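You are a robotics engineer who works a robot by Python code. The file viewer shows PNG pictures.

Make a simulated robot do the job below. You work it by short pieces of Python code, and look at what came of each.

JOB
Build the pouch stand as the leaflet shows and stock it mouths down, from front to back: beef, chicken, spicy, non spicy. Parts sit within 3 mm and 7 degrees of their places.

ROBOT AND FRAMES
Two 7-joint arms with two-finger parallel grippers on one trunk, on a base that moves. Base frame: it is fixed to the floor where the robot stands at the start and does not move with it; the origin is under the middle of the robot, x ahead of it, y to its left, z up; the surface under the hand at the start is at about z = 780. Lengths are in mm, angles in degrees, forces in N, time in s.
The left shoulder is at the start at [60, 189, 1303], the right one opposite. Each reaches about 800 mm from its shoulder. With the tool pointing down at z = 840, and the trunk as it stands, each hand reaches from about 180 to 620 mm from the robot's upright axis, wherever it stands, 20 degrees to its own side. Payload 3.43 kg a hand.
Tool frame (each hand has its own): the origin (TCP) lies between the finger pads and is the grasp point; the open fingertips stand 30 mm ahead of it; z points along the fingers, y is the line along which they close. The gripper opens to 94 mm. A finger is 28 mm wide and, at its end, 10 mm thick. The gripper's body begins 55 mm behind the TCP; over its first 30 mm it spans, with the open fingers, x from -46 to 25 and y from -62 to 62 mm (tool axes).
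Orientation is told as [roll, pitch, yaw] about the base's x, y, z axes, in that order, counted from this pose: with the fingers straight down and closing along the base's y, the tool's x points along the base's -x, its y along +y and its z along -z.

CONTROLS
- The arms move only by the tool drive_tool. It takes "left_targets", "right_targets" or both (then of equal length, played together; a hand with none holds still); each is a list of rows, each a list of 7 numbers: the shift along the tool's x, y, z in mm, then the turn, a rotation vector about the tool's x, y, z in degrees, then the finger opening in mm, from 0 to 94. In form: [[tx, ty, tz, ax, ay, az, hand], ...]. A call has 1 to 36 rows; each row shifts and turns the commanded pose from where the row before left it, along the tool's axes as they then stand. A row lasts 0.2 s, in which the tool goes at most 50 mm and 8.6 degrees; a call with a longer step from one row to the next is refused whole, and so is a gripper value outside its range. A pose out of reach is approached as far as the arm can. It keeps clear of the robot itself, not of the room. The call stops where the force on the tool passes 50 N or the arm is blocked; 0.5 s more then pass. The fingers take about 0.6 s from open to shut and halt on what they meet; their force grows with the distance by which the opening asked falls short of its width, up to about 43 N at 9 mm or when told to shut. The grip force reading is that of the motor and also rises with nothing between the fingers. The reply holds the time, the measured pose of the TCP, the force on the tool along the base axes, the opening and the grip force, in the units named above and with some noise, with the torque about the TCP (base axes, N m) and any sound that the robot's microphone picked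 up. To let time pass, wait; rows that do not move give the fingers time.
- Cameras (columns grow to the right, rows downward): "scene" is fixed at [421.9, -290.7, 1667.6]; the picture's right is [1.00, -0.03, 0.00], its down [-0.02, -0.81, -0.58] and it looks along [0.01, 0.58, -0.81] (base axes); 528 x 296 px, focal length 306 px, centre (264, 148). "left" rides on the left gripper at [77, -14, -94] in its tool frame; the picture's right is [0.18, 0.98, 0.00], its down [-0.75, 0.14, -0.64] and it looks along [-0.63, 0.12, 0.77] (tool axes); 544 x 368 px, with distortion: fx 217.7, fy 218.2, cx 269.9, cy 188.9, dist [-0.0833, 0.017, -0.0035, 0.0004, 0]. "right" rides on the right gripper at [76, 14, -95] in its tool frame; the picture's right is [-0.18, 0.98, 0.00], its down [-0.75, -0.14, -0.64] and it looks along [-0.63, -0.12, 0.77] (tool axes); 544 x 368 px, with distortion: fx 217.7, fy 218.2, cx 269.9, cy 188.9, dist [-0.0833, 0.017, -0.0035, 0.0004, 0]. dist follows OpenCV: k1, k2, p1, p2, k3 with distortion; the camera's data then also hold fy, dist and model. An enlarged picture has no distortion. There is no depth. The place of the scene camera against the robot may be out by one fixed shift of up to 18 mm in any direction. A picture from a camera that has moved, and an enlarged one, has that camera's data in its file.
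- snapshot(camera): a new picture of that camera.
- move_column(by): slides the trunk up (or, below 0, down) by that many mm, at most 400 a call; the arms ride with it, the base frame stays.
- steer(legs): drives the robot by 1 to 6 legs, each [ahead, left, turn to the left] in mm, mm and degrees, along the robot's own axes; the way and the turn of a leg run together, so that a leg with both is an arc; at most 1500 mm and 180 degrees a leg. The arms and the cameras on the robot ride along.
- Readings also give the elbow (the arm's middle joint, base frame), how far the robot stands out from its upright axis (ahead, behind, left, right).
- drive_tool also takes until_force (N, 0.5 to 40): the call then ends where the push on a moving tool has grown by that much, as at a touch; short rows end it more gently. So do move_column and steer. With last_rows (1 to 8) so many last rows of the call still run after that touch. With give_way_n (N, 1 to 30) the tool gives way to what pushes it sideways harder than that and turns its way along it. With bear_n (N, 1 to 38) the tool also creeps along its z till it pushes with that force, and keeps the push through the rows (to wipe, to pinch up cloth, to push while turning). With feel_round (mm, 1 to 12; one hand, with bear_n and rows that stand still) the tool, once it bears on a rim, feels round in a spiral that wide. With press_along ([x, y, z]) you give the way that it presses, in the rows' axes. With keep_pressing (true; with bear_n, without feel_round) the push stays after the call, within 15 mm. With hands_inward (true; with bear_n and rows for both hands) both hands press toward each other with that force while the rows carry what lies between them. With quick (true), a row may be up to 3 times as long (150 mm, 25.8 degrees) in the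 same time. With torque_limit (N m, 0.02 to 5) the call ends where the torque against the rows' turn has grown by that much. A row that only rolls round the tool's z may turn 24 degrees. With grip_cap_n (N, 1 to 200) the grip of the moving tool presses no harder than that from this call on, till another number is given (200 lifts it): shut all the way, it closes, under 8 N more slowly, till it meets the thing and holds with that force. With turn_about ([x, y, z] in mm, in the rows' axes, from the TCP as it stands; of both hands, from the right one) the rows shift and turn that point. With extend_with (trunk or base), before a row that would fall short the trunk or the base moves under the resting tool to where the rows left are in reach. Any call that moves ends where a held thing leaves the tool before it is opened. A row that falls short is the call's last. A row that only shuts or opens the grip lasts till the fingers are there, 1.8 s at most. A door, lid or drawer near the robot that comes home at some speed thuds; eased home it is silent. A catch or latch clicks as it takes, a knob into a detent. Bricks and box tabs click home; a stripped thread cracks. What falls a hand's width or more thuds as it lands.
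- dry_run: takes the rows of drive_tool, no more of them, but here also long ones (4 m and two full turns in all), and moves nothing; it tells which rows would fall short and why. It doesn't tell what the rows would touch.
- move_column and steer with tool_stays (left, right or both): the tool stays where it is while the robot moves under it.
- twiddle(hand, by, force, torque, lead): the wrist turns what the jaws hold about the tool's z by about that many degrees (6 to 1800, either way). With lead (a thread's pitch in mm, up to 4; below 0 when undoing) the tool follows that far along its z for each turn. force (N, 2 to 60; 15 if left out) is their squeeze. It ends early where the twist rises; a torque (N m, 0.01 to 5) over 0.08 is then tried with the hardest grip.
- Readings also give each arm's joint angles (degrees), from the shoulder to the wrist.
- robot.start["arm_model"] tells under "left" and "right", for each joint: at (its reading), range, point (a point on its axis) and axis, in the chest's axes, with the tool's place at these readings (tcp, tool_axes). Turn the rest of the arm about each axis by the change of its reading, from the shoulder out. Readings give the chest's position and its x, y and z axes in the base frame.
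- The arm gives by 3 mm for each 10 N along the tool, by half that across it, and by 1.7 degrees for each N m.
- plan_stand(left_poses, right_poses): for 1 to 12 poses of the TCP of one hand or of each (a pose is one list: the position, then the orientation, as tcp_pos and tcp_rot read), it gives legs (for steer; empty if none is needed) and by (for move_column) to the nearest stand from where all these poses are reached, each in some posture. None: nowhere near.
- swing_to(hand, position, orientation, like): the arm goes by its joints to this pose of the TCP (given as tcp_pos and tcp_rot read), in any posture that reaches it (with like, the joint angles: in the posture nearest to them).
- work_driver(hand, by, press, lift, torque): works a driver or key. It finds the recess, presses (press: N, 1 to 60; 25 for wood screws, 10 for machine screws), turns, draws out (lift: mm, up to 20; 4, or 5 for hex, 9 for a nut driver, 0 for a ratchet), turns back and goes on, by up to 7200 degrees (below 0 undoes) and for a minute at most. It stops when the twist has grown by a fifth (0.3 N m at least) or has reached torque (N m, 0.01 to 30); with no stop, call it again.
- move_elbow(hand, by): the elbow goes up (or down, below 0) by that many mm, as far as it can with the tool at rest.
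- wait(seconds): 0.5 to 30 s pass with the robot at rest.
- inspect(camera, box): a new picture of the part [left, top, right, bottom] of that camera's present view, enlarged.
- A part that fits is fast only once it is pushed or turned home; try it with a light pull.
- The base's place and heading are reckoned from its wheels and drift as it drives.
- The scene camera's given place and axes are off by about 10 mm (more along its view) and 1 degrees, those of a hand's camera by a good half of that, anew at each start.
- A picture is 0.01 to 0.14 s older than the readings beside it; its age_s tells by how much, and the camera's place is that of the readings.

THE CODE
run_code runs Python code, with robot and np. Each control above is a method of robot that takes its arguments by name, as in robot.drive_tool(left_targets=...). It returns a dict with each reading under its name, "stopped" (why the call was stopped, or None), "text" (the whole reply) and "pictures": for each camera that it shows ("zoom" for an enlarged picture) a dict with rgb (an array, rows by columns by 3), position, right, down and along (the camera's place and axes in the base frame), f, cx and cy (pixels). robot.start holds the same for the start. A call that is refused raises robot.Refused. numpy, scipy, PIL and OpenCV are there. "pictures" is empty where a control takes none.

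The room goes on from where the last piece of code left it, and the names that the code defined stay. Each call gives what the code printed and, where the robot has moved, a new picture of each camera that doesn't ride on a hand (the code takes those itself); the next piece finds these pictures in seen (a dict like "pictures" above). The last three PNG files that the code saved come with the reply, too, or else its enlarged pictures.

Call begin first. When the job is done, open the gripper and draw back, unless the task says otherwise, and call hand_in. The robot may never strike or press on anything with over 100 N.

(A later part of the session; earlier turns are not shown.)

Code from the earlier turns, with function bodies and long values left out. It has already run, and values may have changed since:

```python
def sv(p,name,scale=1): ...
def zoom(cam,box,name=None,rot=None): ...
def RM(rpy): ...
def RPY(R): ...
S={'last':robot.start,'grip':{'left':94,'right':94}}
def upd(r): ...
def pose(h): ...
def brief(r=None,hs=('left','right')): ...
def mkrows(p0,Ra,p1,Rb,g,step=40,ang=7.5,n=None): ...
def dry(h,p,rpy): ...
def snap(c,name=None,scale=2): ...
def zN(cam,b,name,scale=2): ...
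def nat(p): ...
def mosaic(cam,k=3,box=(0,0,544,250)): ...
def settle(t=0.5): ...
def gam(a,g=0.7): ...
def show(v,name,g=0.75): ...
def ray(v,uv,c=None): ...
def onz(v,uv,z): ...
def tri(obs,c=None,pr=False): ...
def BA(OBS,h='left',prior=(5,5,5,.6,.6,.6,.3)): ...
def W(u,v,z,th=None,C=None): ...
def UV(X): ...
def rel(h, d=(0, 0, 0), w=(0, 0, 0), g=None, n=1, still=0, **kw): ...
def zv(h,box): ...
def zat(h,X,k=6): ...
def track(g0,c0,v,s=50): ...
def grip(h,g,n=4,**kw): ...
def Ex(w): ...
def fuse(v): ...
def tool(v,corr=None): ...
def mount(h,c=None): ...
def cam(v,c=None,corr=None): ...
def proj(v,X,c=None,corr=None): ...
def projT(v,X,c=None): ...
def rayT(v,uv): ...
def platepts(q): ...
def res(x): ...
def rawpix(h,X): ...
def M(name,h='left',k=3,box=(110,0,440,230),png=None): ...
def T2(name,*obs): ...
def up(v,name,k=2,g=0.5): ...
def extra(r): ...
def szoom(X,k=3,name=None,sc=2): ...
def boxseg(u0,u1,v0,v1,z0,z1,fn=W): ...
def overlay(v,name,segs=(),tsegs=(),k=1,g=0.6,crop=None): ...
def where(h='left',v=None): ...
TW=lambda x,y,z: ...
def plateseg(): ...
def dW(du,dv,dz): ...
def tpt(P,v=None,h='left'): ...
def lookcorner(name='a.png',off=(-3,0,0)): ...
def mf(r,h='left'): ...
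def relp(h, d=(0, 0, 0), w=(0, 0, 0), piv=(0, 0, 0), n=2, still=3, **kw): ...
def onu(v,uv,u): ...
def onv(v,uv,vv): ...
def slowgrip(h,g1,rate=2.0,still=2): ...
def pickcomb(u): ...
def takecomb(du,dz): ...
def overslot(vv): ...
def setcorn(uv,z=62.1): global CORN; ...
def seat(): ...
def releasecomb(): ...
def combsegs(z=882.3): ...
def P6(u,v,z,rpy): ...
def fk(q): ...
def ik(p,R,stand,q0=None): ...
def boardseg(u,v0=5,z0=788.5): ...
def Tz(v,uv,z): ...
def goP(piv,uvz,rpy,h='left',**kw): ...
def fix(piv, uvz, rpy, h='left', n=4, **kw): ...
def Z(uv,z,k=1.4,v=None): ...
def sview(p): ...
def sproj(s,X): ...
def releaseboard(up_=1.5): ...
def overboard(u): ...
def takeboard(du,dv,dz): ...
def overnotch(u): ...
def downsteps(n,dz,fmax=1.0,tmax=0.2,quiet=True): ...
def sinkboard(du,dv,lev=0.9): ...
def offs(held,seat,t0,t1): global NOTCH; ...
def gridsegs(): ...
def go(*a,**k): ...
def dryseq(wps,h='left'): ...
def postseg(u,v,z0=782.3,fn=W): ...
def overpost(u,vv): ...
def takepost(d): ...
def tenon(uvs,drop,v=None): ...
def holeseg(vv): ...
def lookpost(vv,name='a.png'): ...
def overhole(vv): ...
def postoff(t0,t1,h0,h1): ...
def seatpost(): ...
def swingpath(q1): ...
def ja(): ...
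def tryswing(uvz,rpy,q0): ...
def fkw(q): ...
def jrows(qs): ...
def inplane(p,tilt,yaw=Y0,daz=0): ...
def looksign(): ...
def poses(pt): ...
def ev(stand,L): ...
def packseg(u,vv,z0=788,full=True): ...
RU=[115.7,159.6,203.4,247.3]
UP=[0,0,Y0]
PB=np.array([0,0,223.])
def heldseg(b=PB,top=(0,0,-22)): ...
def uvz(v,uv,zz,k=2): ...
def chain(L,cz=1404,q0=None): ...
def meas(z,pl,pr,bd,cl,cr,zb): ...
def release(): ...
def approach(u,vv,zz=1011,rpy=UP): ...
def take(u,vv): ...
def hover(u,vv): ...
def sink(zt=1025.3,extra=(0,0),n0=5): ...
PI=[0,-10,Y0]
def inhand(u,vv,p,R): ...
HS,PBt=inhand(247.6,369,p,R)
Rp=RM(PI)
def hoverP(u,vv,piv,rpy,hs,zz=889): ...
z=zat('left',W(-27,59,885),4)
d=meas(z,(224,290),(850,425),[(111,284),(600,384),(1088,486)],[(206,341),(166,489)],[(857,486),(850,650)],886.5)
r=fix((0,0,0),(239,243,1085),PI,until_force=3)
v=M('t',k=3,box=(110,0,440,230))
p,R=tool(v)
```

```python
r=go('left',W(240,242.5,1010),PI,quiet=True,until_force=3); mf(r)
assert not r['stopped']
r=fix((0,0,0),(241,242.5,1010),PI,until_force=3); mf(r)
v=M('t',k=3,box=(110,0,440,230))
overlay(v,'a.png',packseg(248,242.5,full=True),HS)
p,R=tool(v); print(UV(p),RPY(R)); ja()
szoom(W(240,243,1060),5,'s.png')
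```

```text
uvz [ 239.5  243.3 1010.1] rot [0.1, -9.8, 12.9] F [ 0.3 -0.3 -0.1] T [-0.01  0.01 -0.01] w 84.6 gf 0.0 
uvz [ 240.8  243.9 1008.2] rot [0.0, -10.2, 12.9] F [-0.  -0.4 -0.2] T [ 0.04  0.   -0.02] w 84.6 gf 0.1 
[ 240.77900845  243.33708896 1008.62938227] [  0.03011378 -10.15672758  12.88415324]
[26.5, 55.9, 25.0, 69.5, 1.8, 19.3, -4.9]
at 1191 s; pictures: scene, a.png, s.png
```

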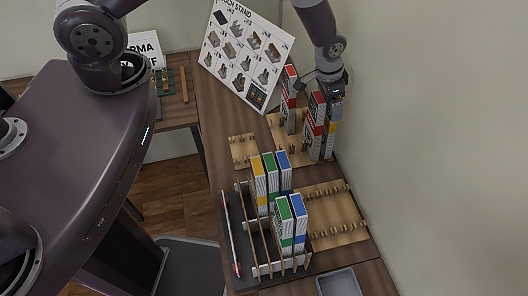

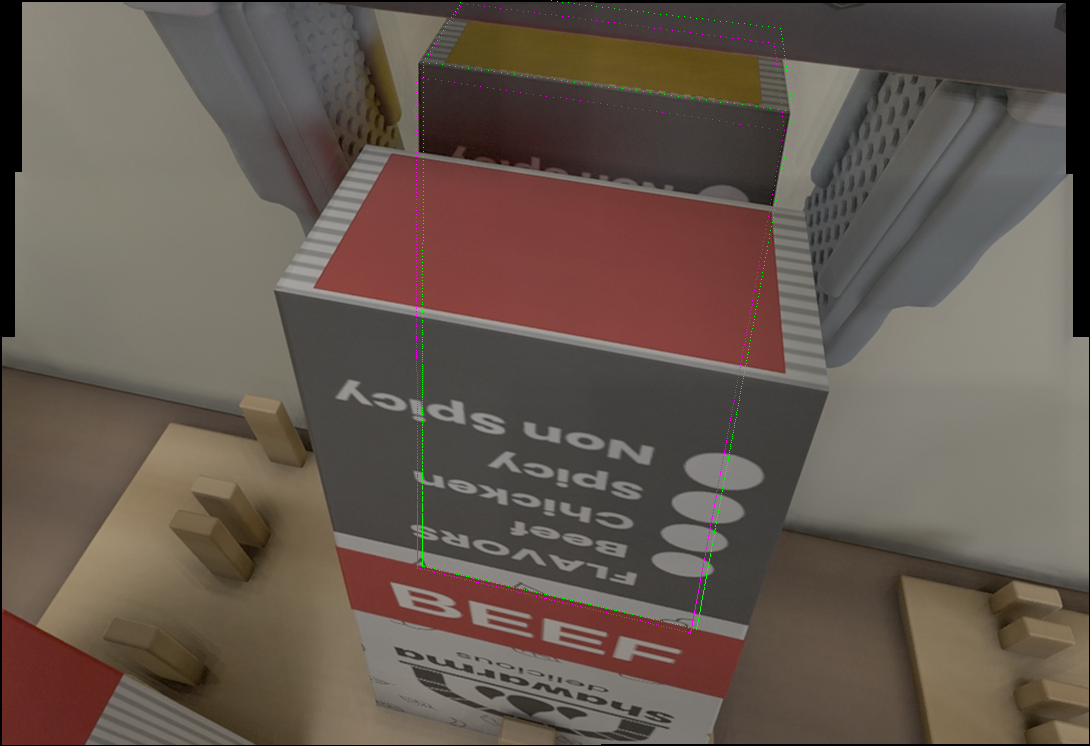

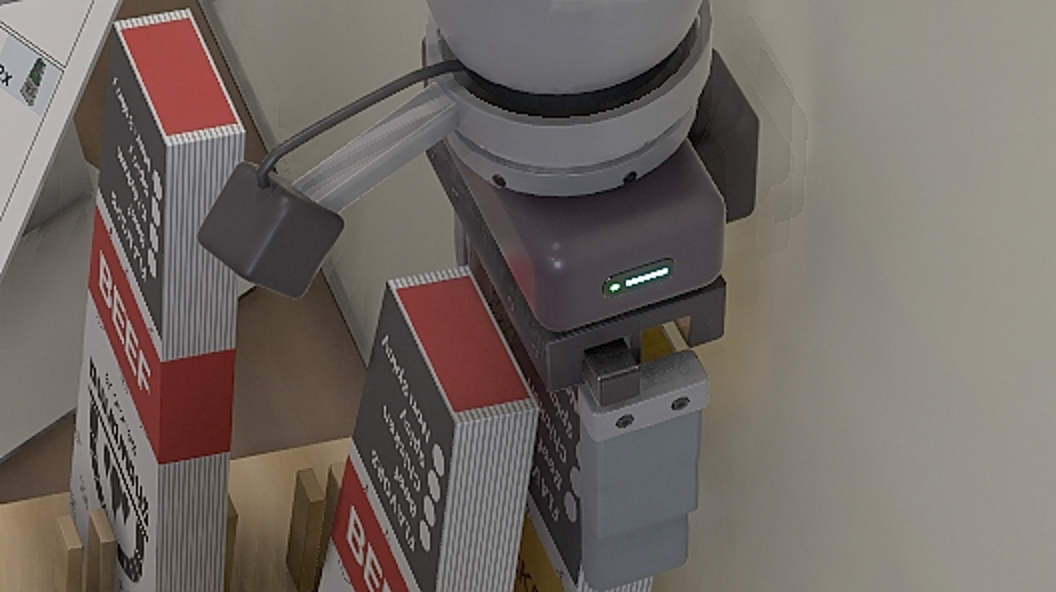

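```python
r=relp('left',(0,-0.5,0.5),n=1,still=2)
r=grip('left',50,n=6); mf(r)
assert r['left_gripper_force']>35
v=M('t',k=3,box=(110,0,440,230)); p,R=tool(v)
HS,PBt=inhand(248,242.7,p,R); print(PBt)
r=relp('left',(0,0,8),n=2,still=3); mf(r)
r=relp('left',(0,0,55),n=6,still=3,until_force=4); mf(r); assert not r['stopped']
r=goP(PBt,(244,242.7,880),PI,until_force=4,quiet=True); mf(r); assert not r['stopped']
r=goP(PBt,(244,242.7,1005),PI,until_force=4,quiet=True); mf(r); assert not r['stopped']; ja()
r=upd(robot.move_column(by=60,until_force=4)); mf(r); print(r['chest position'])
v=M('t',k=3,box=(110,0,440,230))
overlay(v,'a.png',(),HS); ja(); p,R=tool(v); print(UV(p+R@PBt))
```

```text
uvz [ 240.8  243.7 1008.2] rot [0.0, -10.1, 12.9] F [-0.  -0.2  0.1] T [ 0.01 -0.02  0.02] w 67.7 gf 43.0 
[ 31.52360045  -0.63967954 218.47911391]
uvz [ 242.3  243.6 1017. ] rot [0.0, -10.1, 12.9] F [ 0.3  0.  -2.3] T [ 0.01  0.05 -0.02] w 67.7 gf 43.1 
uvz [ 240.6  243.2 1071.3] rot [0.0, -10.1, 12.9] F [-0.3 -0.1 -1.9] T [-0.    0.04  0.  ] w 67.7 gf 42.8 
uvz [ 235.6  243.  1100.6] rot [0.0, -10.1, 12.9] F [-0.3 -0.  -2.5] T [-0.01  0.03  0.03] w 67.7 gf 43.3 
uvz [ 238.5  244.5 1228.9] rot [0.0, -10.1, 12.9] F [ 0.8 -0.4 -2.7] T [0.   0.01 0.  ] w 67.7 gf 43.0 
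[26.7, 30.0, 17.6, 80.2, 0.9, 42.0, -4.0]
uvz [ 238.   244.6 1287.5] rot [0.0, -10.1, 12.9] F [-0.7  0.6 -2.8] T [-0.01  0.05 -0.03] w 67.7 gf 43.1 
[44.7, 22.8, 1411.7]
[26.7, 30.5, 16.9, 80.9, 0.9, 41.6, -4.0]
[ 245.85266942  244.1119968  1067.19147115]
at 1210 s; pictures: scene, a.png
```

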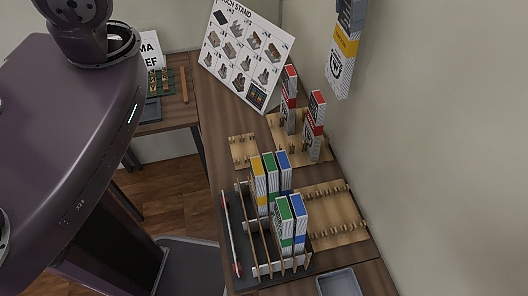

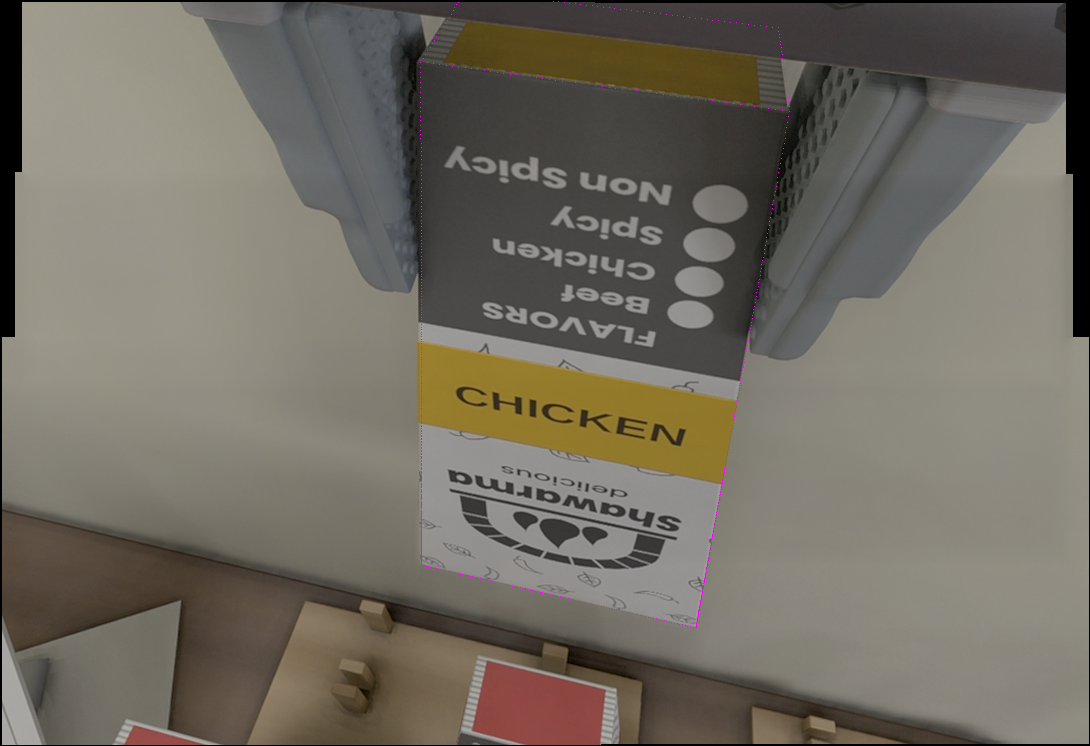

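```python
dryseq([(W(*q)-Rp@PBt,PI) for q in [(200,200,1078),(80,20,1080),(-30,-59,1080)]])
r=goP(PBt,(205,205,1080),PI,step=12,quiet=True); mf(r); ja()
r=goP(PBt,(110,30,1080),PI,step=16,quiet=True); mf(r); ja(); assert r['left_gripper_width']>66.8
r=goP(PBt,(-30,-59,1080),PI,step=16,quiet=True); mf(r); ja(); assert r['left_gripper_width']>66.8
r=upd(robot.move_column(by=-165,until_force=4)); mf(r); ja(); print(r['chest position'])
assert not r['stopped']
z=hoverP(-15,-58,PBt,PI,HS,zz=888)
```

```text
10 every row is in reach
uvz [ 198.4  204.  1301.3] rot [-0.5, -10.0, 13.1] F [ 0.4 -1.1 -2.1] T [0.02 0.02 0.02] w 67.7 gf 43.1 
[21.7, 21.6, 19.6, 90.3, 0.2, 38.5, 1.5]
uvz [ 101.4   31.8 1299. ] rot [0.0, -9.9, 13.0] F [-0.2 -0.3 -2.5] T [0.02 0.02 0.01] w 67.7 gf 42.7 
[-6.8, 12.8, 23.6, 100.1, -8.7, 35.1, 37.0]
uvz [ -37.2  -56.6 1301.5] rot [0.1, -10.1, 12.6] F [ 0.3  0.1 -2.5] T [0.   0.02 0.05] w 67.7 gf 43.1 
[-33.3, 4.8, 27.0, 107.9, -14.5, 35.7, 67.7]
uvz [ -36.2  -55.5 1135.5] rot [0.1, -10.1, 12.6] F [ 0.2  0.9 -1.7] T [0.02 0.02 0.01] w 67.7 gf 43.0 
[-33.3, 5.4, 26.7, 108.4, -14.8, 34.9, 68.1]
[43.9, 20.2, 1249.7]
uvz [ -23.3  -59.5 1108. ] rot [0.4, -9.9, 13.0] F [ 0.3  0.  -2.4] T [-0.01  0.    0.01] w 67.7 gf 43.2 
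uvz [ -20.8  -55.7 1109. ] rot [-0.2, -10.2, 13.1] F [ 0.1 -0.3 -2.2] T [ 0.02 -0.    0.04] w 67.7 gf 43.0 
[ -21.02609943  -56.31522473 1109.3446147 ] [ -0.21704664 -10.21285546  13.05026231] [-13.31013166 -57.76535048 888.74173447]
[-31.1, 8.9, 28.8, 106.8, -16.3, 30.3, 68.3]
at 1232 s; pictures: scene, a.png, b.png
```

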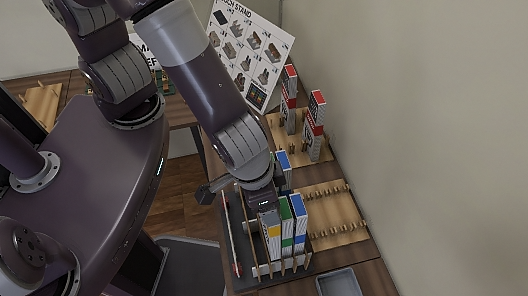

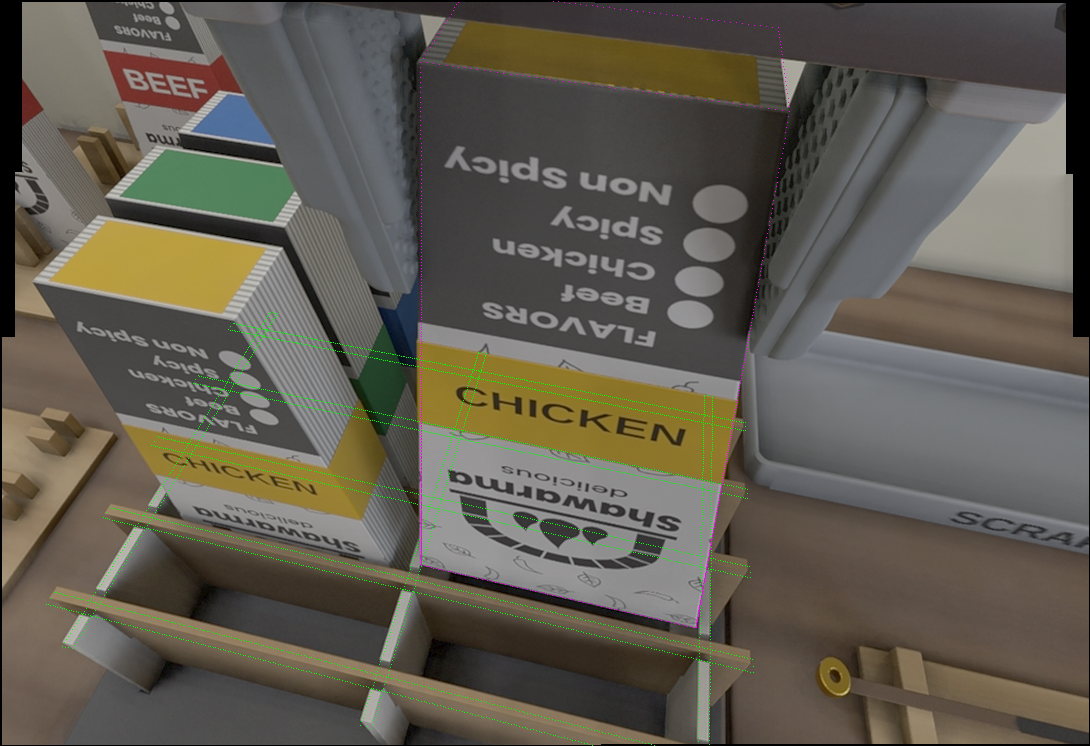

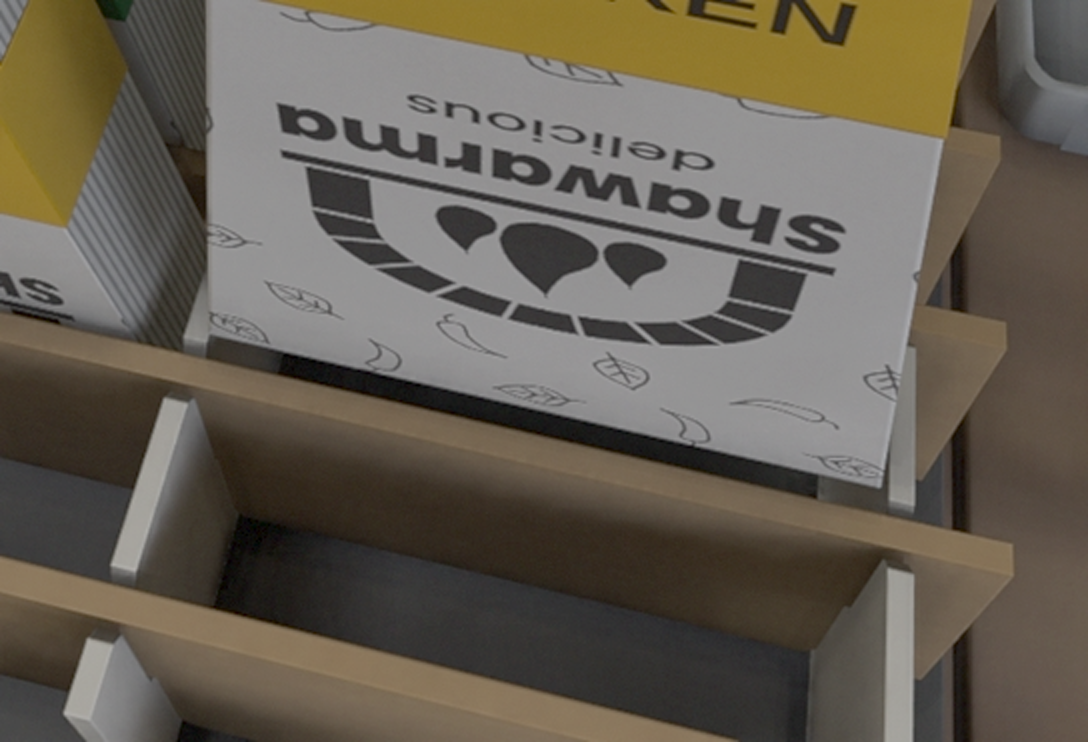

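```python
d=meas(z,(209,334),(880,488),[(0,311),(500,425),(1013,546)],[(187,401),(133,570)],[(887,571),(885,738)],888.7)
r=relp('left',(d[0],d[1],-3),(0,0,d[2]*0.5),PBt,n=2,still=3); mf(r)
settle(); z=zat('left',W(-27,-58,885),4); overlay(z,'b.png',k=2)
p,R=tool(z); print(UV(p+R@PBt))
```

```text
pack [-25.3  -2.6 888.7] [ -25.  -112.1  888.7] w 109.5 cell [-1.1 -0.8] [-114.5 -114.7] board [-27.1 -26.7 -26.7]
du -0.12 dv -0.43 dyaw -0.02
uvz [ -22.1  -56.3 1107.5] rot [-0.2, -10.2, 13.1] F [ 0.   0.2 -2. ] T [-0.02  0.03  0.04] w 67.7 gf 43.5 
[-13.89415591 -57.77424786 886.7132685 ]
at 1234 s; pictures: scene, b.png
```

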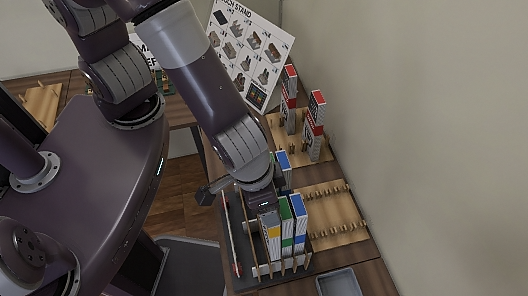

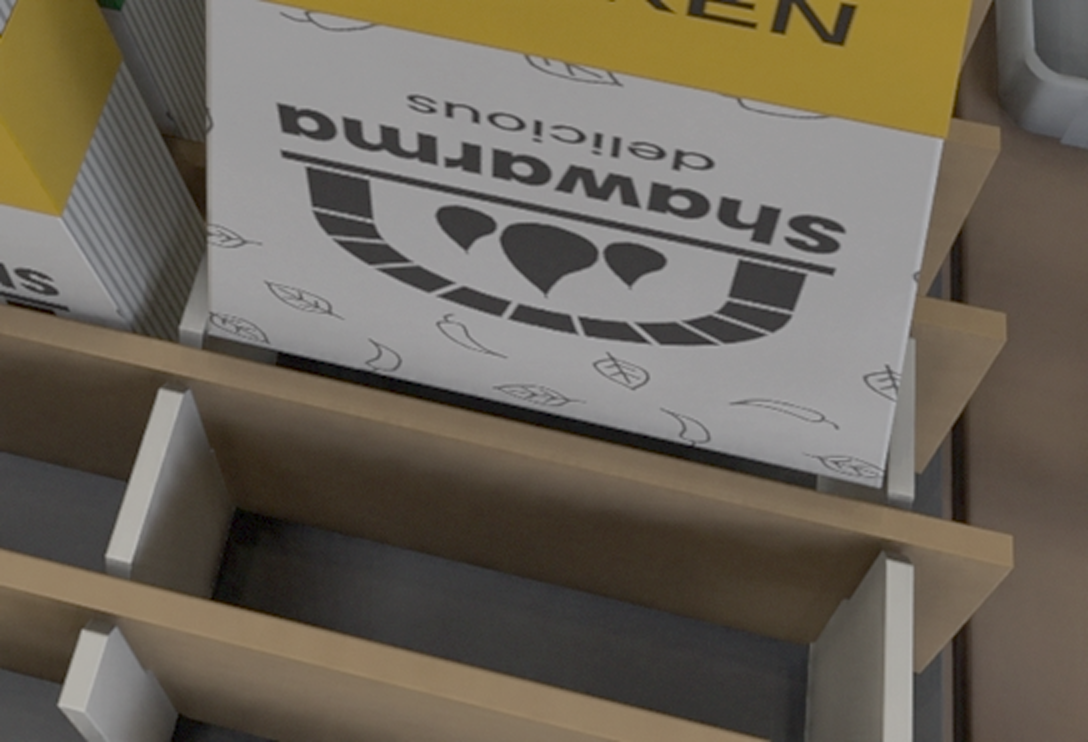

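```python
d=meas(z,(209,334),(880,488),[(0,302),(500,415),(1013,536)],[(183,392),(129,561)],[(887,562),(885,730)],886.5)
r=relp('left',(d[0]*0.8,d[1]*0.8,0),n=1,still=2)
print(sink(1023.2,n0=5)); ja()
v=M('t',k=3,box=(110,0,440,230)); overlay(v,'a.png',gridsegs(),HS)
```

```text
pack [-25.8  -2.6 886.5] [ -25.6 -112.2  886.5] w 109.6 cell [-0.4 -0.2] [-114.1 -114.3] board [-26.9 -26.4 -26.6]
du 0.63 dv 0.15 dyaw -0.0
uvz [ -21.9  -55.7 1096.9] rot [-0.2, -10.2, 13.1] F [ 0.1 -0.3 -2.1] T [-0.02  0.04 -0.05] w 67.7 gf 43.3 
uvz [ -22.5  -57.6 1061.7] rot [-0.2, -10.2, 13.1] F [ 0.1  0.1 -2.7] T [-0.    0.03 -0.01] w 67.7 gf 42.7 
uvz [ -23.1  -58.6 1026.6] rot [-0.2, -10.2, 13.1] F [-0.  -0.1 -2.3] T [ 0.01  0.03 -0.02] w 67.7 gf 42.6 
uvz [ -22.9  -57.7 1023.1] rot [-0.2, -10.2, 13.1] F [-0.3 -0.2 -2.3] T [-0.    0.03 -0.02] w 67.7 gf 42.8 
uvz [ -23.   -57.8 1022.7] rot [-0.2, -10.2, 13.1] F [ 0.1  0.  -2.4] T [-0.01  0.06 -0.03] w 67.7 gf 43.1 
uvz [ -23.1  -58.5 1022.2] rot [-0.1, -10.1, 13.1] F [-0.  -0.  -0.5] T [0.05 0.13 0.01] w 67.7 gf 42.8 
uvz [ -22.8  -58.4 1022.2] rot [-0.2, -10.2, 13.1] F [-1.3 -1.1  4.9] T [0.12 0.08 0.01] w 67.7 gf 42.6 
uvz [ -22.8  -58.3 1022.2] rot [-0.2, -10.2, 13.1] F [-0.9 -1.5  5.1] T [0.1  0.07 0.  ] w 67.7 gf 42.8 
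True
[-31.1, 17.8, 38.1, 101.4, -26.6, 18.4, 79.5]
at 1248 s; pictures: scene, a.png
```

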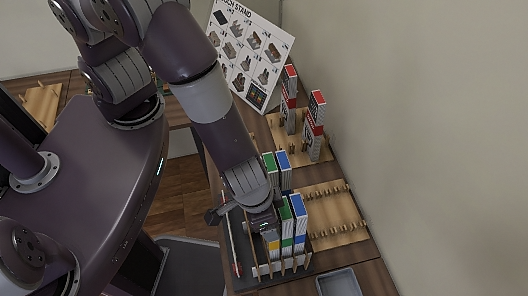

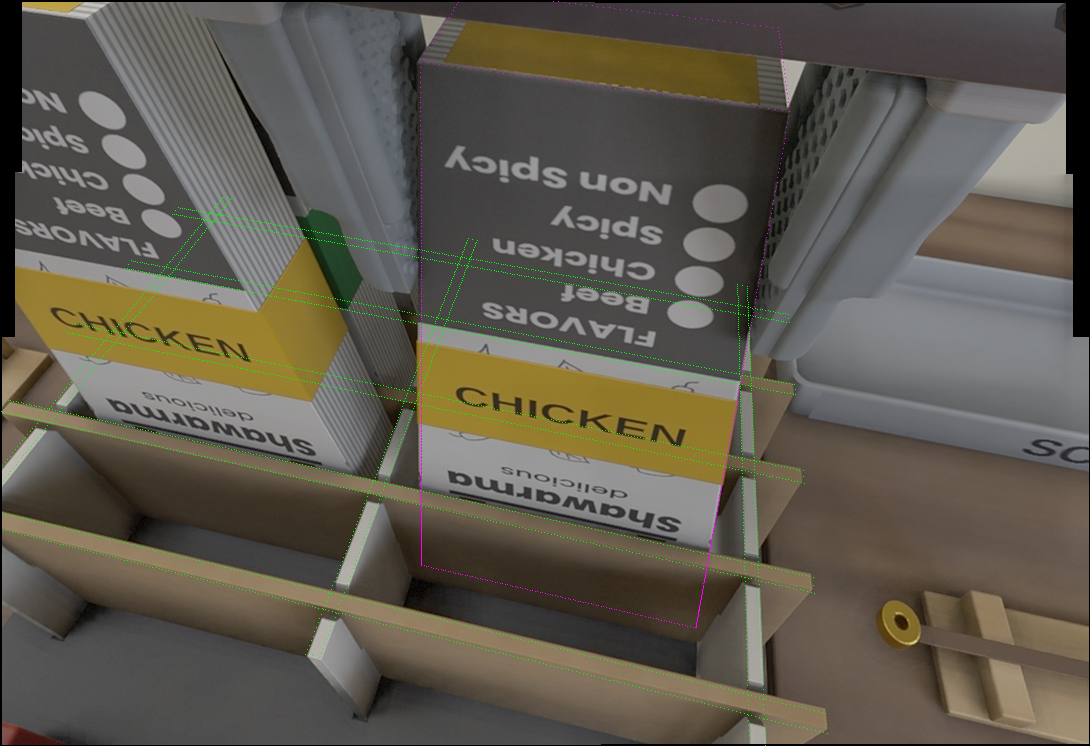

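```python
r=relp('left',(0,0,0.7),n=1,still=2)
release()
r=go('left',W(-20,-40,1125),UP,quiet=True); mf(r); ja()
v=M('t',k=3,box=(110,0,440,230)); overlay(v,'b.png',packseg(-15,-58,z0=802.35)+gridsegs())
r=upd(robot.move_column(by=50)); print(r['chest position'])
r=go('left',W(80,120,1130),UP,quiet=True); mf(r); ja()
r=go('left',W(195,242.5,1100),UP,quiet=True); mf(r); ja()
approach(203.8,242.7)
```

```text
uvz [ -23.3  -58.5 1022.1] rot [-0.2, -10.2, 12.9] F [-0.2 -0.7  2.4] T [ 0.07 -0.04 -0.03] w 67.7 gf 43.2 
uvz [ -23.3  -56.8 1020.9] rot [-0.1, -10.1, 13.2] F [-0.2 -0.   0.4] T [-0.01 -0.01  0.  ] w 83.5 gf 0.1 
uvz [ -22.   -56.6 1097.9] rot [-0.1, -10.1, 13.2] F [0.1 0.1 0.1] T [ 0.   -0.03  0.02] w 83.5 gf 0.1 
uvz [ -20.2  -40.3 1122.5] rot [-0.1, 0.0, 12.6] F [0.4 0.  0.7] T [0.   0.05 0.  ] w 83.5 gf 0.2 
[-24.4, 10.2, 24.9, 105.4, 0.3, 39.3, 47.1]
[44.4, 20.2, 1296.4]
uvz [  78.9  121.1 1129. ] rot [-0.1, 0.1, 12.6] F [-0.9  0.3  0.6] T [-0.03 -0.01  0.01] w 83.5 gf 0.1 
[7.3, 13.9, 28.5, 105.3, 0.5, 32.3, 15.3]
uvz [ 195.6  242.2 1100.6] rot [-0.1, 0.0, 13.0] F [-0.1 -0.4 -0.3] T [0.03 0.   0.02] w 83.5 gf 0.1 
[26.4, 34.8, 21.9, 81.6, 0.2, 41.7, -3.1]
uvz [ 205.   243.4 1080.1] rot [0.5, 0.0, 13.0] F [-0.1  0.   0. ] T [-0.   -0.02  0.03] w 83.5 gf 0.1 
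uvz [ 203.4  243.4 1009.3] rot [-0.1, 0.0, 13.0] F [ 0.2 -0.6 -0.7] T [ 0.    0.01 -0.02] w 83.5 gf 0.1 
uvz [ 203.1  242.3 1011.6] rot [-0.1, -0.1, 13.0] F [ 0.  -0.4 -0.3] T [0.04 0.02 0.02] w 83.5 gf 0.1 
[ 203.44553704  241.87029182 1011.19393295] [-0.15309597 -0.09347041 12.98611506]
[26.5, 46.8, 24.5, 75.0, 0.3, 33.5, -3.3]
at 1270 s; pictures: scene, b.png, a.png
```

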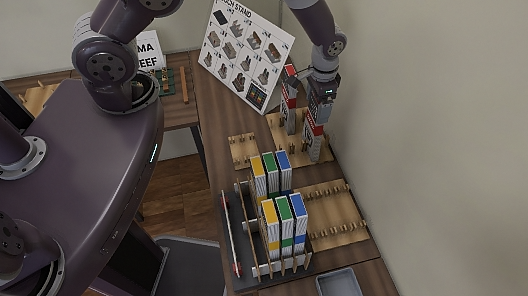

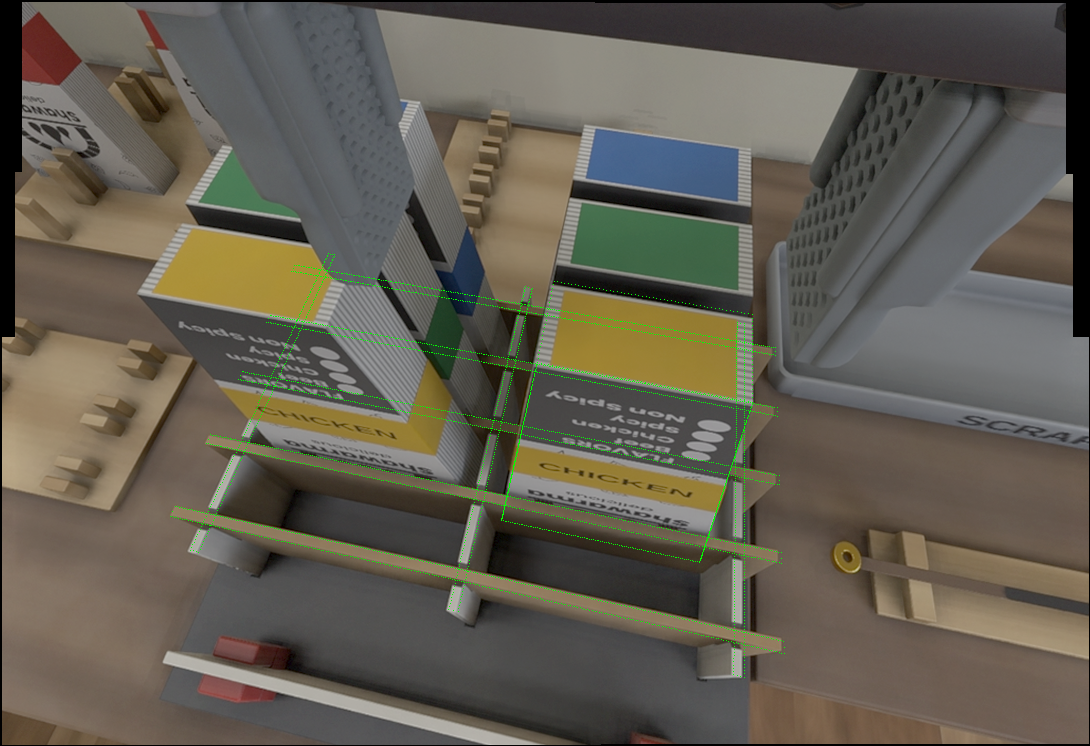

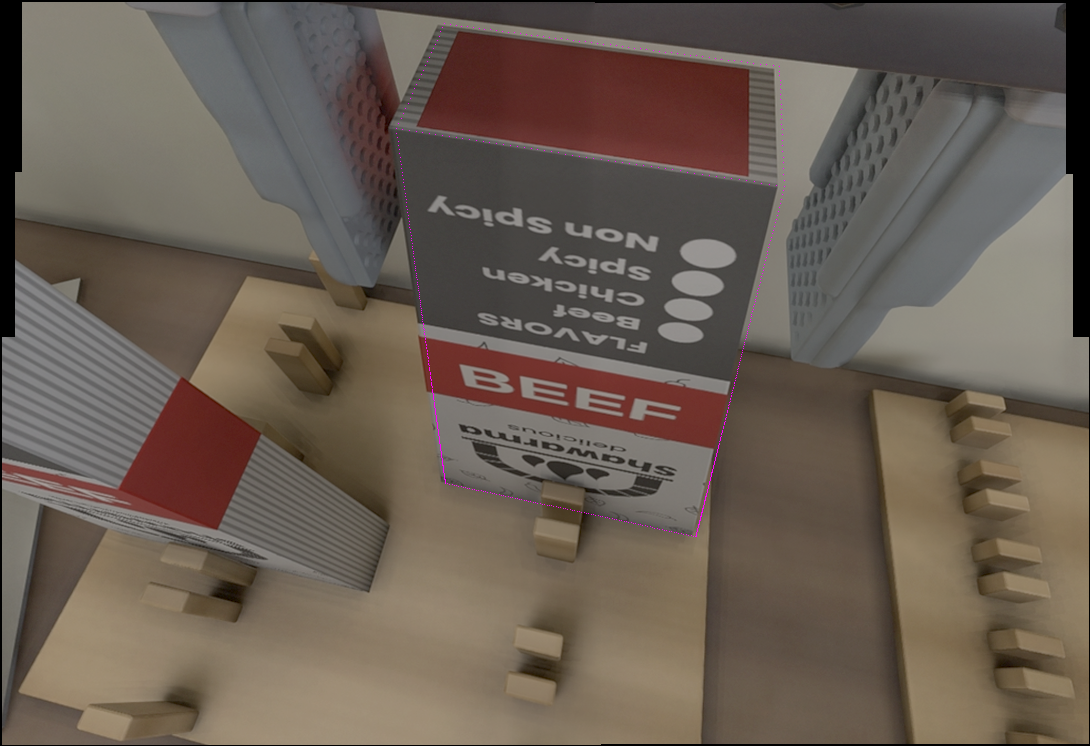

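```python
r=relp('left',(0,1.0,0),n=1,still=2)
take(203.5,243)
dryseq([(W(200,243,1132),UP),(W(-62,195,1132),UP),(W(-62,-58,1132),UP),(W(-46,-58,1025),UP)])
chain([(200,243,1132,0),(-62,195,1132,0),(-62,100,1132,0),(-62,-58,1132,0),(-46,-58,1025,0)],cz=1296)
r=go('left',W(198,243,1132),UP,step=10,quiet=True); mf(r); ja(); assert r['left_gripper_width']>65
```

```text
uvz [ 204.5  244.5 1011.8] rot [-0.2, -0.1, 13.0] F [0.  0.4 0.2] T [-0.09 -0.01  0.02] w 67.3 gf 42.9 
uvz [ 205.8  243.8 1019.1] rot [-0.1, 0.0, 13.0] F [-0.1 -0.4 -2.3] T [-0.01 -0.03  0.02] w 67.3 gf 42.8 
uvz [ 200.9  241.7 1072.9] rot [-0.1, 0.0, 13.0] F [ 0.3 -0.2 -2.3] T [0.02 0.02 0.02] w 67.3 gf 42.7 
17 every row is in reach
(200, 243, 1132, 0) 0.0 11 [26. 46. -6. 96.  0. 44. -3.]
(-62, 195, 1132, 0) 0.0 9 [ 16.  -7.  31. 138.   0.  18.   7.]
(-62, 100, 1132, 0) 0.0 15 [ -9.  -2.  30. 132.   0.  20.  31.]
(-62, -58, 1132, 0) 0.0 24 [-32.  15.  25. 109.   0.  31.  55.]
(-46, -58, 1025, 0) 0.0 39 [-30.  32.  29. 104.   0.  16.  53.]
uvz [ 197.6  244.1 1132.5] rot [-0.1, 0.0, 13.0] F [-0.5 -0.6 -2.1] T [-0.03 -0.02  0.01] w 67.3 gf 43.1 
[26.7, 32.1, 20.3, 81.5, 0.2, 46.0, -3.4]
at 1278 s; pictures: scene
```

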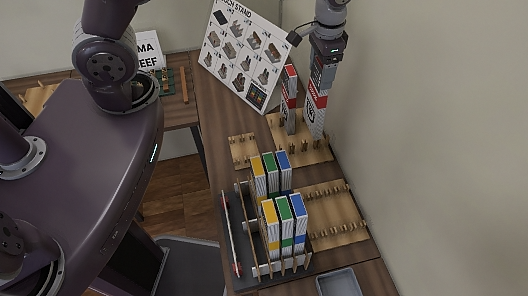

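```python
r=upd(robot.move_column(by=25,tool_stays='left')); mf(r); print(r['chest position'])
r=go('left',W(100,225,1134),UP,step=16,quiet=True); mf(r)
r=go('left',W(-56,195,1134),UP,step=16,quiet=True); mf(r); ja(); assert r['left_gripper_width']>66.5
r=go('left',W(-56,60,1134),UP,step=14,quiet=True); mf(r); ja(); assert r['left_gripper_width']>66.5
r=go('left',W(-56,-58,1134),UP,step=14,quiet=True); mf(r); ja(); assert r['left_gripper_width']>66.5
z=hover(-45.5,-58)
```

```text
uvz [ 197.2  243.5 1131.9] rot [-0.1, 0.0, 13.0] F [-0.6 -0.5 -2.5] T [-0.02 -0.01  0.01] w 67.3 gf 42.9 
[45.1, 23.0, 1320.0]
uvz [  99.8  225.5 1134.9] rot [0.1, 0.2, 12.5] F [-0.1 -0.5 -1.9] T [ 0.    0.01 -0.03] w 67.3 gf 43.2 
uvz [ -56.9  195.1 1133.6] rot [0.2, -0.1, 13.0] F [ 0.5  0.3 -2.4] T [-0.   -0.05 -0.02] w 67.3 gf 42.9 
[16.7, -5.0, 38.8, 133.2, -0.5, 13.0, 7.2]
uvz [ -54.8   60.7 1134.1] rot [-0.3, -0.4, 13.0] F [ 1.   0.1 -2.3] T [-0.   -0.01 -0.01] w 67.3 gf 43.2 
[-15.0, 2.4, 36.2, 123.0, -0.1, 17.9, 38.5]
uvz [ -54.9  -59.2 1134.1] rot [0.1, 0.2, 13.0] F [-0.7  0.6 -2.6] T [ 0.01 -0.01  0.05] w 67.3 gf 43.1 
[-30.9, 15.6, 30.5, 105.5, 0.1, 28.6, 54.2]
uvz [ -45.7  -58.  1111.3] rot [0.2, 0.2, 13.0] F [-0.5 -0.6 -3.1] T [-0.01  0.02  0.02] w 67.3 gf 43.1 
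uvz [ -46.5  -56.9 1112. ] rot [-0.2, -0.1, 12.9] F [-0.   0.1 -2.2] T [ 0.01 -0.06 -0.01] w 67.3 gf 43.6 
[ -46.63277644  -57.17855089 1112.20257556] [-0.19591737 -0.11408009 12.95329672] [-46.18836187 -57.94083853 889.20432128]
[-29.5, 18.7, 32.1, 104.0, 0.2, 24.8, 52.7]
at 1292 s; pictures: scene, a.png, b.png
```

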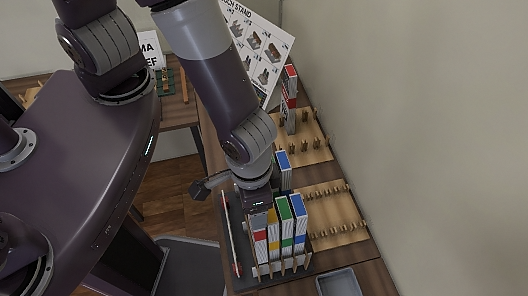

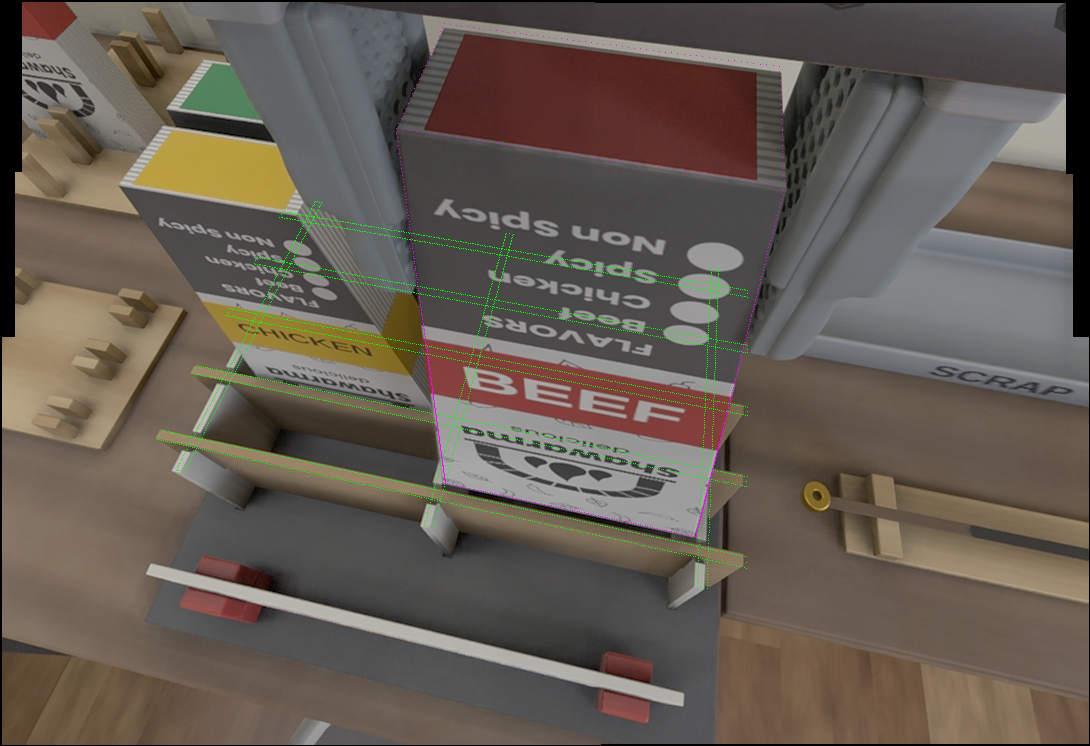

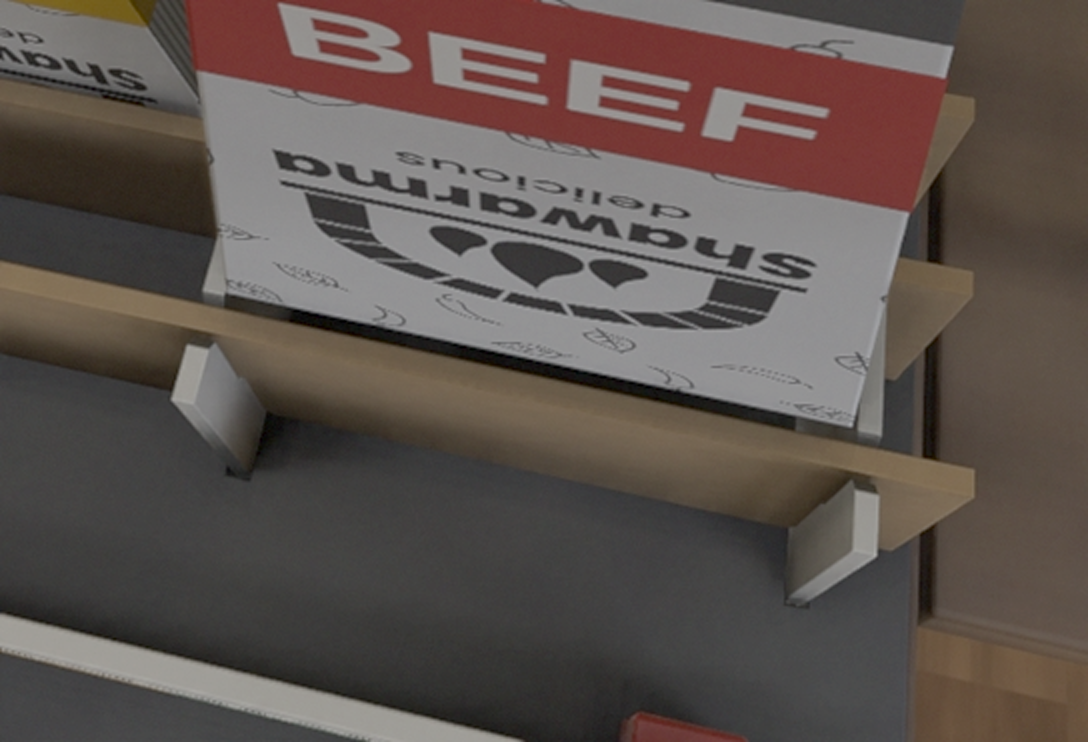

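```python
d=meas(z,(226,293),(851,428),[(0,261),(500,368),(974,470)],[(208,349),(193,404)],[(856,491),(853,556)],888.8)
r=relp('left',(d[0],d[1],-3),(0,0,d[2]*0.5),PB,n=2,still=3); mf(r)
settle(); z=zat('left',W(-57.5,-58,885),4); overlay(z,'b.png',k=2)
p,R=tool(z); print(UV(p+R@PB))
```

```text
pack [-58.4  -2.1 888.8] [ -58.5 -111.6  888.8] w 109.5 cell [-0.4 -0.4] [-113.9 -113.9] board [-59.7 -59.6 -59.6]
du 0.37 dv -0.3 dyaw 0.09
uvz [ -45.5  -58.4 1107.8] rot [-0.2, -0.1, 12.9] F [ 0.2 -0.3 -2.7] T [-0.   -0.02  0.  ] w 67.3 gf 42.8 
[-45.01693138 -58.60705127 884.78877848]
at 1294 s; pictures: scene, b.png
```

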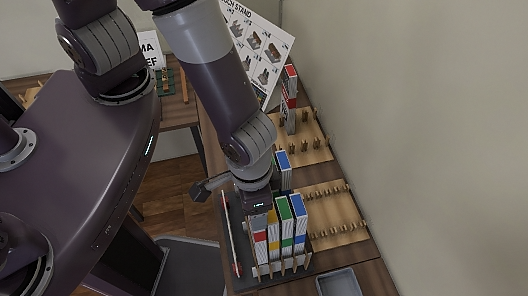

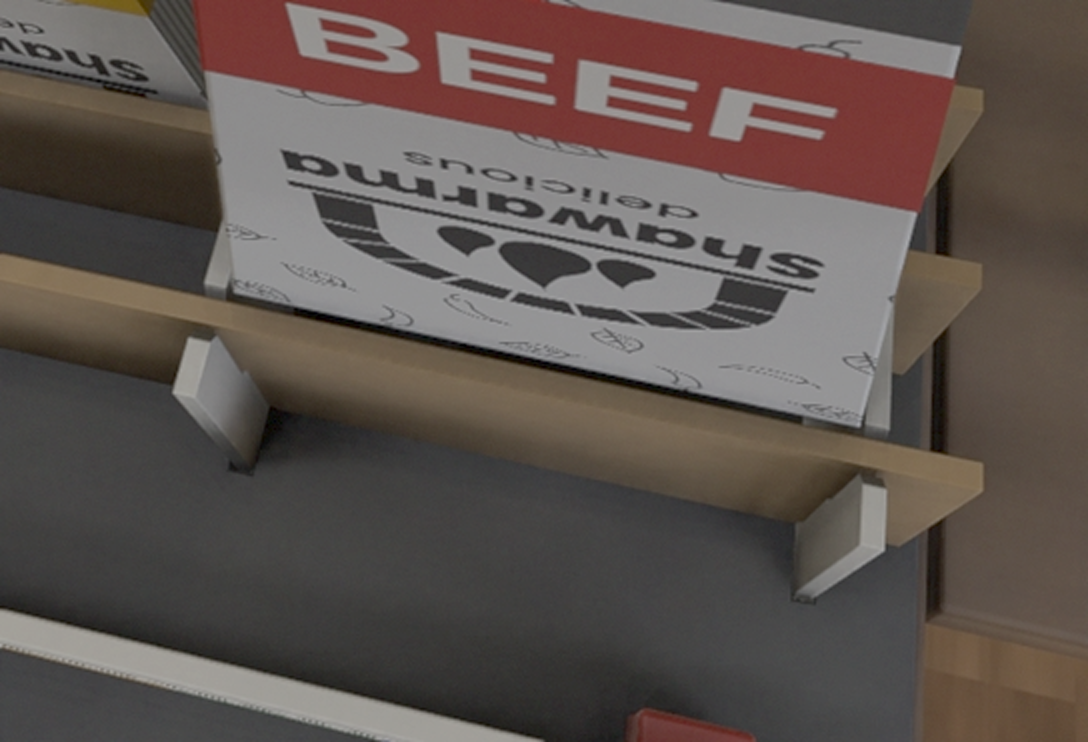

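```python
d=meas(z,(234,293),(859,428),[(0,253),(500,360),(982,464)],[(210,342),(195,396)],[(864,485),(861,550)],884.8)
r=relp('left',(d[0],d[1]*0.8,0),n=1,still=3); mf(r)
print(sink(1025.5,n0=4)); ja()
v=M('t',k=3,box=(110,0,440,230)); overlay(v,'a.png',gridsegs(),heldseg())
```

```text
pack [-57.3  -2.9 884.8] [ -57.4 -112.3  884.8] w 109.4 cell [-0.6 -0.6] [-113.9 -113.9] board [-58.4 -58.3 -58.2]
du 0.61 dv 0.35 dyaw 0.12
uvz [ -44.1  -57.5 1107.4] rot [-0.2, -0.1, 12.9] F [ 0.  -0.4 -2. ] T [0.02 0.01 0.01] w 67.3 gf 43.6 
uvz [ -45.1  -57.7 1101.1] rot [-0.3, -0.1, 12.9] F [-0.3 -0.1 -2.1] T [-0.02 -0.02  0.03] w 67.3 gf 42.6 
uvz [ -43.5  -57.1 1065.2] rot [-0.3, -0.1, 12.9] F [ 0.  -0.4 -2.4] T [ 0.    0.   -0.03] w 67.3 gf 43.4 
uvz [ -45.   -58.3 1029. ] rot [-0.2, -0.1, 12.9] F [-0.1  0.1 -2.2] T [-0.03 -0.   -0.02] w 67.3 gf 43.0 
uvz [ -43.9  -57.6 1027.4] rot [-0.2, -0.1, 12.9] F [ 0.2 -0.2 -2.4] T [ 0.02 -0.02 -0.03] w 67.3 gf 42.8 
uvz [ -44.6  -57.7 1026.9] rot [-0.2, -0.1, 12.9] F [ 0.1  0.1 -2. ] T [-0.01  0.01  0.03] w 67.3 gf 44.0 
uvz [ -43.7  -56.9 1025.8] rot [-0.3, -0.1, 12.9] F [ 0.2 -0.1 -1. ] T [-0.   -0.01  0.01] w 67.3 gf 43.0 
uvz [ -44.   -57.1 1025.8] rot [-0.2, -0.1, 12.9] F [-0.4  0.1  2.2] T [ 0.24 -0.11 -0.04] w 67.3 gf 42.9 
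uvz [ -44.   -57.  1025.8] rot [-0.2, -0.2, 12.9] F [0.3 0.2 2.3] T [ 0.05 -0.07 -0.04] w 67.3 gf 42.9 
True
[-29.5, 31.3, 37.3, 97.1, 0.0, 13.9, 52.9]
at 1307 s; pictures: scene, a.png
```

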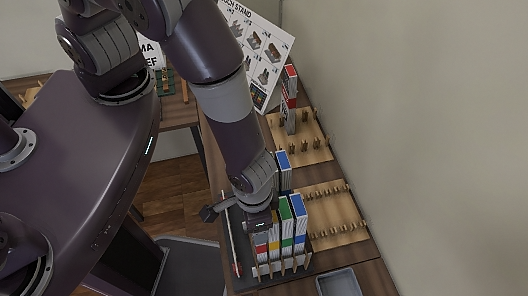

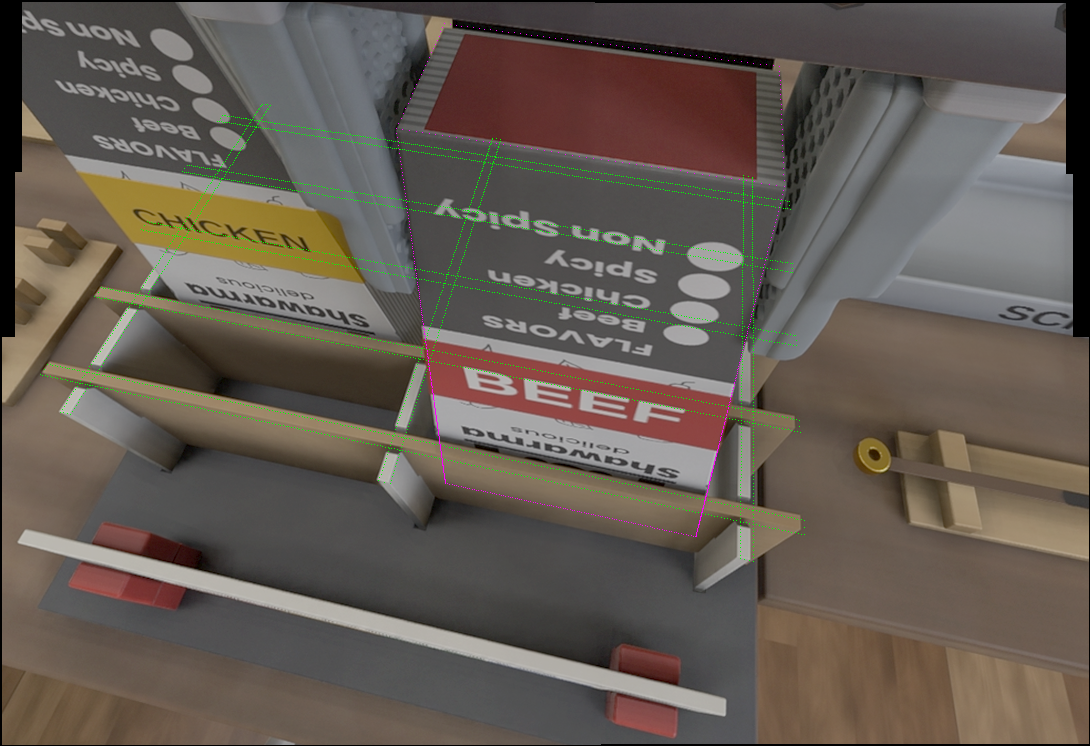

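```python
release()
v=M('t',k=3,box=(110,0,440,230)); overlay(v,'b.png',packseg(-45.5,-57.5,z0=802.35)+gridsegs())
r=go('left',W(-20,0,1125),UP,quiet=True); mf(r); ja()
r=go('left',W(80,220,1125),UP,quiet=True); mf(r); ja()
r=go('left',W(159.6,369,1100),UP,quiet=True); mf(r); ja()
approach(159.8,369)
```

```text
uvz [ -44.1  -57.  1025.8] rot [-0.2, -0.2, 12.9] F [0.1 0.2 2.5] T [0.01 0.02 0.02] w 67.3 gf 42.9 
uvz [ -45.5  -58.5 1024.7] rot [-0.1, -0.1, 12.9] F [-0.  -0.2  0.4] T [-0.03  0.01  0.  ] w 83.9 gf 0.0 
uvz [ -46.   -56.9 1100. ] rot [-0.1, -0.2, 12.9] F [-0.3 -0.2  0. ] T [-0.02 -0.01 -0.01] w 83.9 gf 0.0 
uvz [ -18.8   -0.7 1123.2] rot [-0.2, -0.1, 12.8] F [-0.1  0.6  0.2] T [-0.03 -0.02  0.  ] w 83.9 gf 0.0 
[-19.5, 13.3, 33.2, 109.5, 0.3, 23.8, 42.6]
uvz [  78.7  220.5 1128.3] rot [-0.1, 0.0, 12.9] F [ 0.6 -0.1 -1. ] T [-0.   -0.02 -0.05] w 83.9 gf 0.1 
[23.9, 15.0, 32.1, 106.6, 0.3, 26.3, -0.8]
uvz [ 160.6  368.  1098.9] rot [0.3, 0.1, 12.9] F [ 0.2  1.1 -0.3] T [0.02 0.01 0.01] w 83.9 gf 0.0 
[43.2, 36.0, 24.7, 82.3, -0.3, 36.9, -19.6]
uvz [ 160.   369.8 1080.3] rot [-0.3, 0.3, 13.0] F [-0.  -0.1  0.3] T [ 0.01 -0.02 -0.02] w 83.9 gf 0.0 
uvz [ 158.5  369.2 1009.8] rot [0.1, -0.1, 13.0] F [-0.3  0.4  0.6] T [ 0.01 -0.   -0.02] w 83.9 gf 0.0 
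uvz [ 161.   369.1 1012.6] rot [0.1, -0.2, 13.0] F [0.  0.3 0. ] T [-0.   -0.02 -0.01] w 83.9 gf 0.1 
[ 160.80766603  368.94496927 1012.27418292] [ 0.07610488 -0.24438852 13.00194414]
[43.5, 47.3, 27.7, 76.4, -0.1, 28.3, -20.0]
at 1327 s; pictures: scene, b.png, a.png
```

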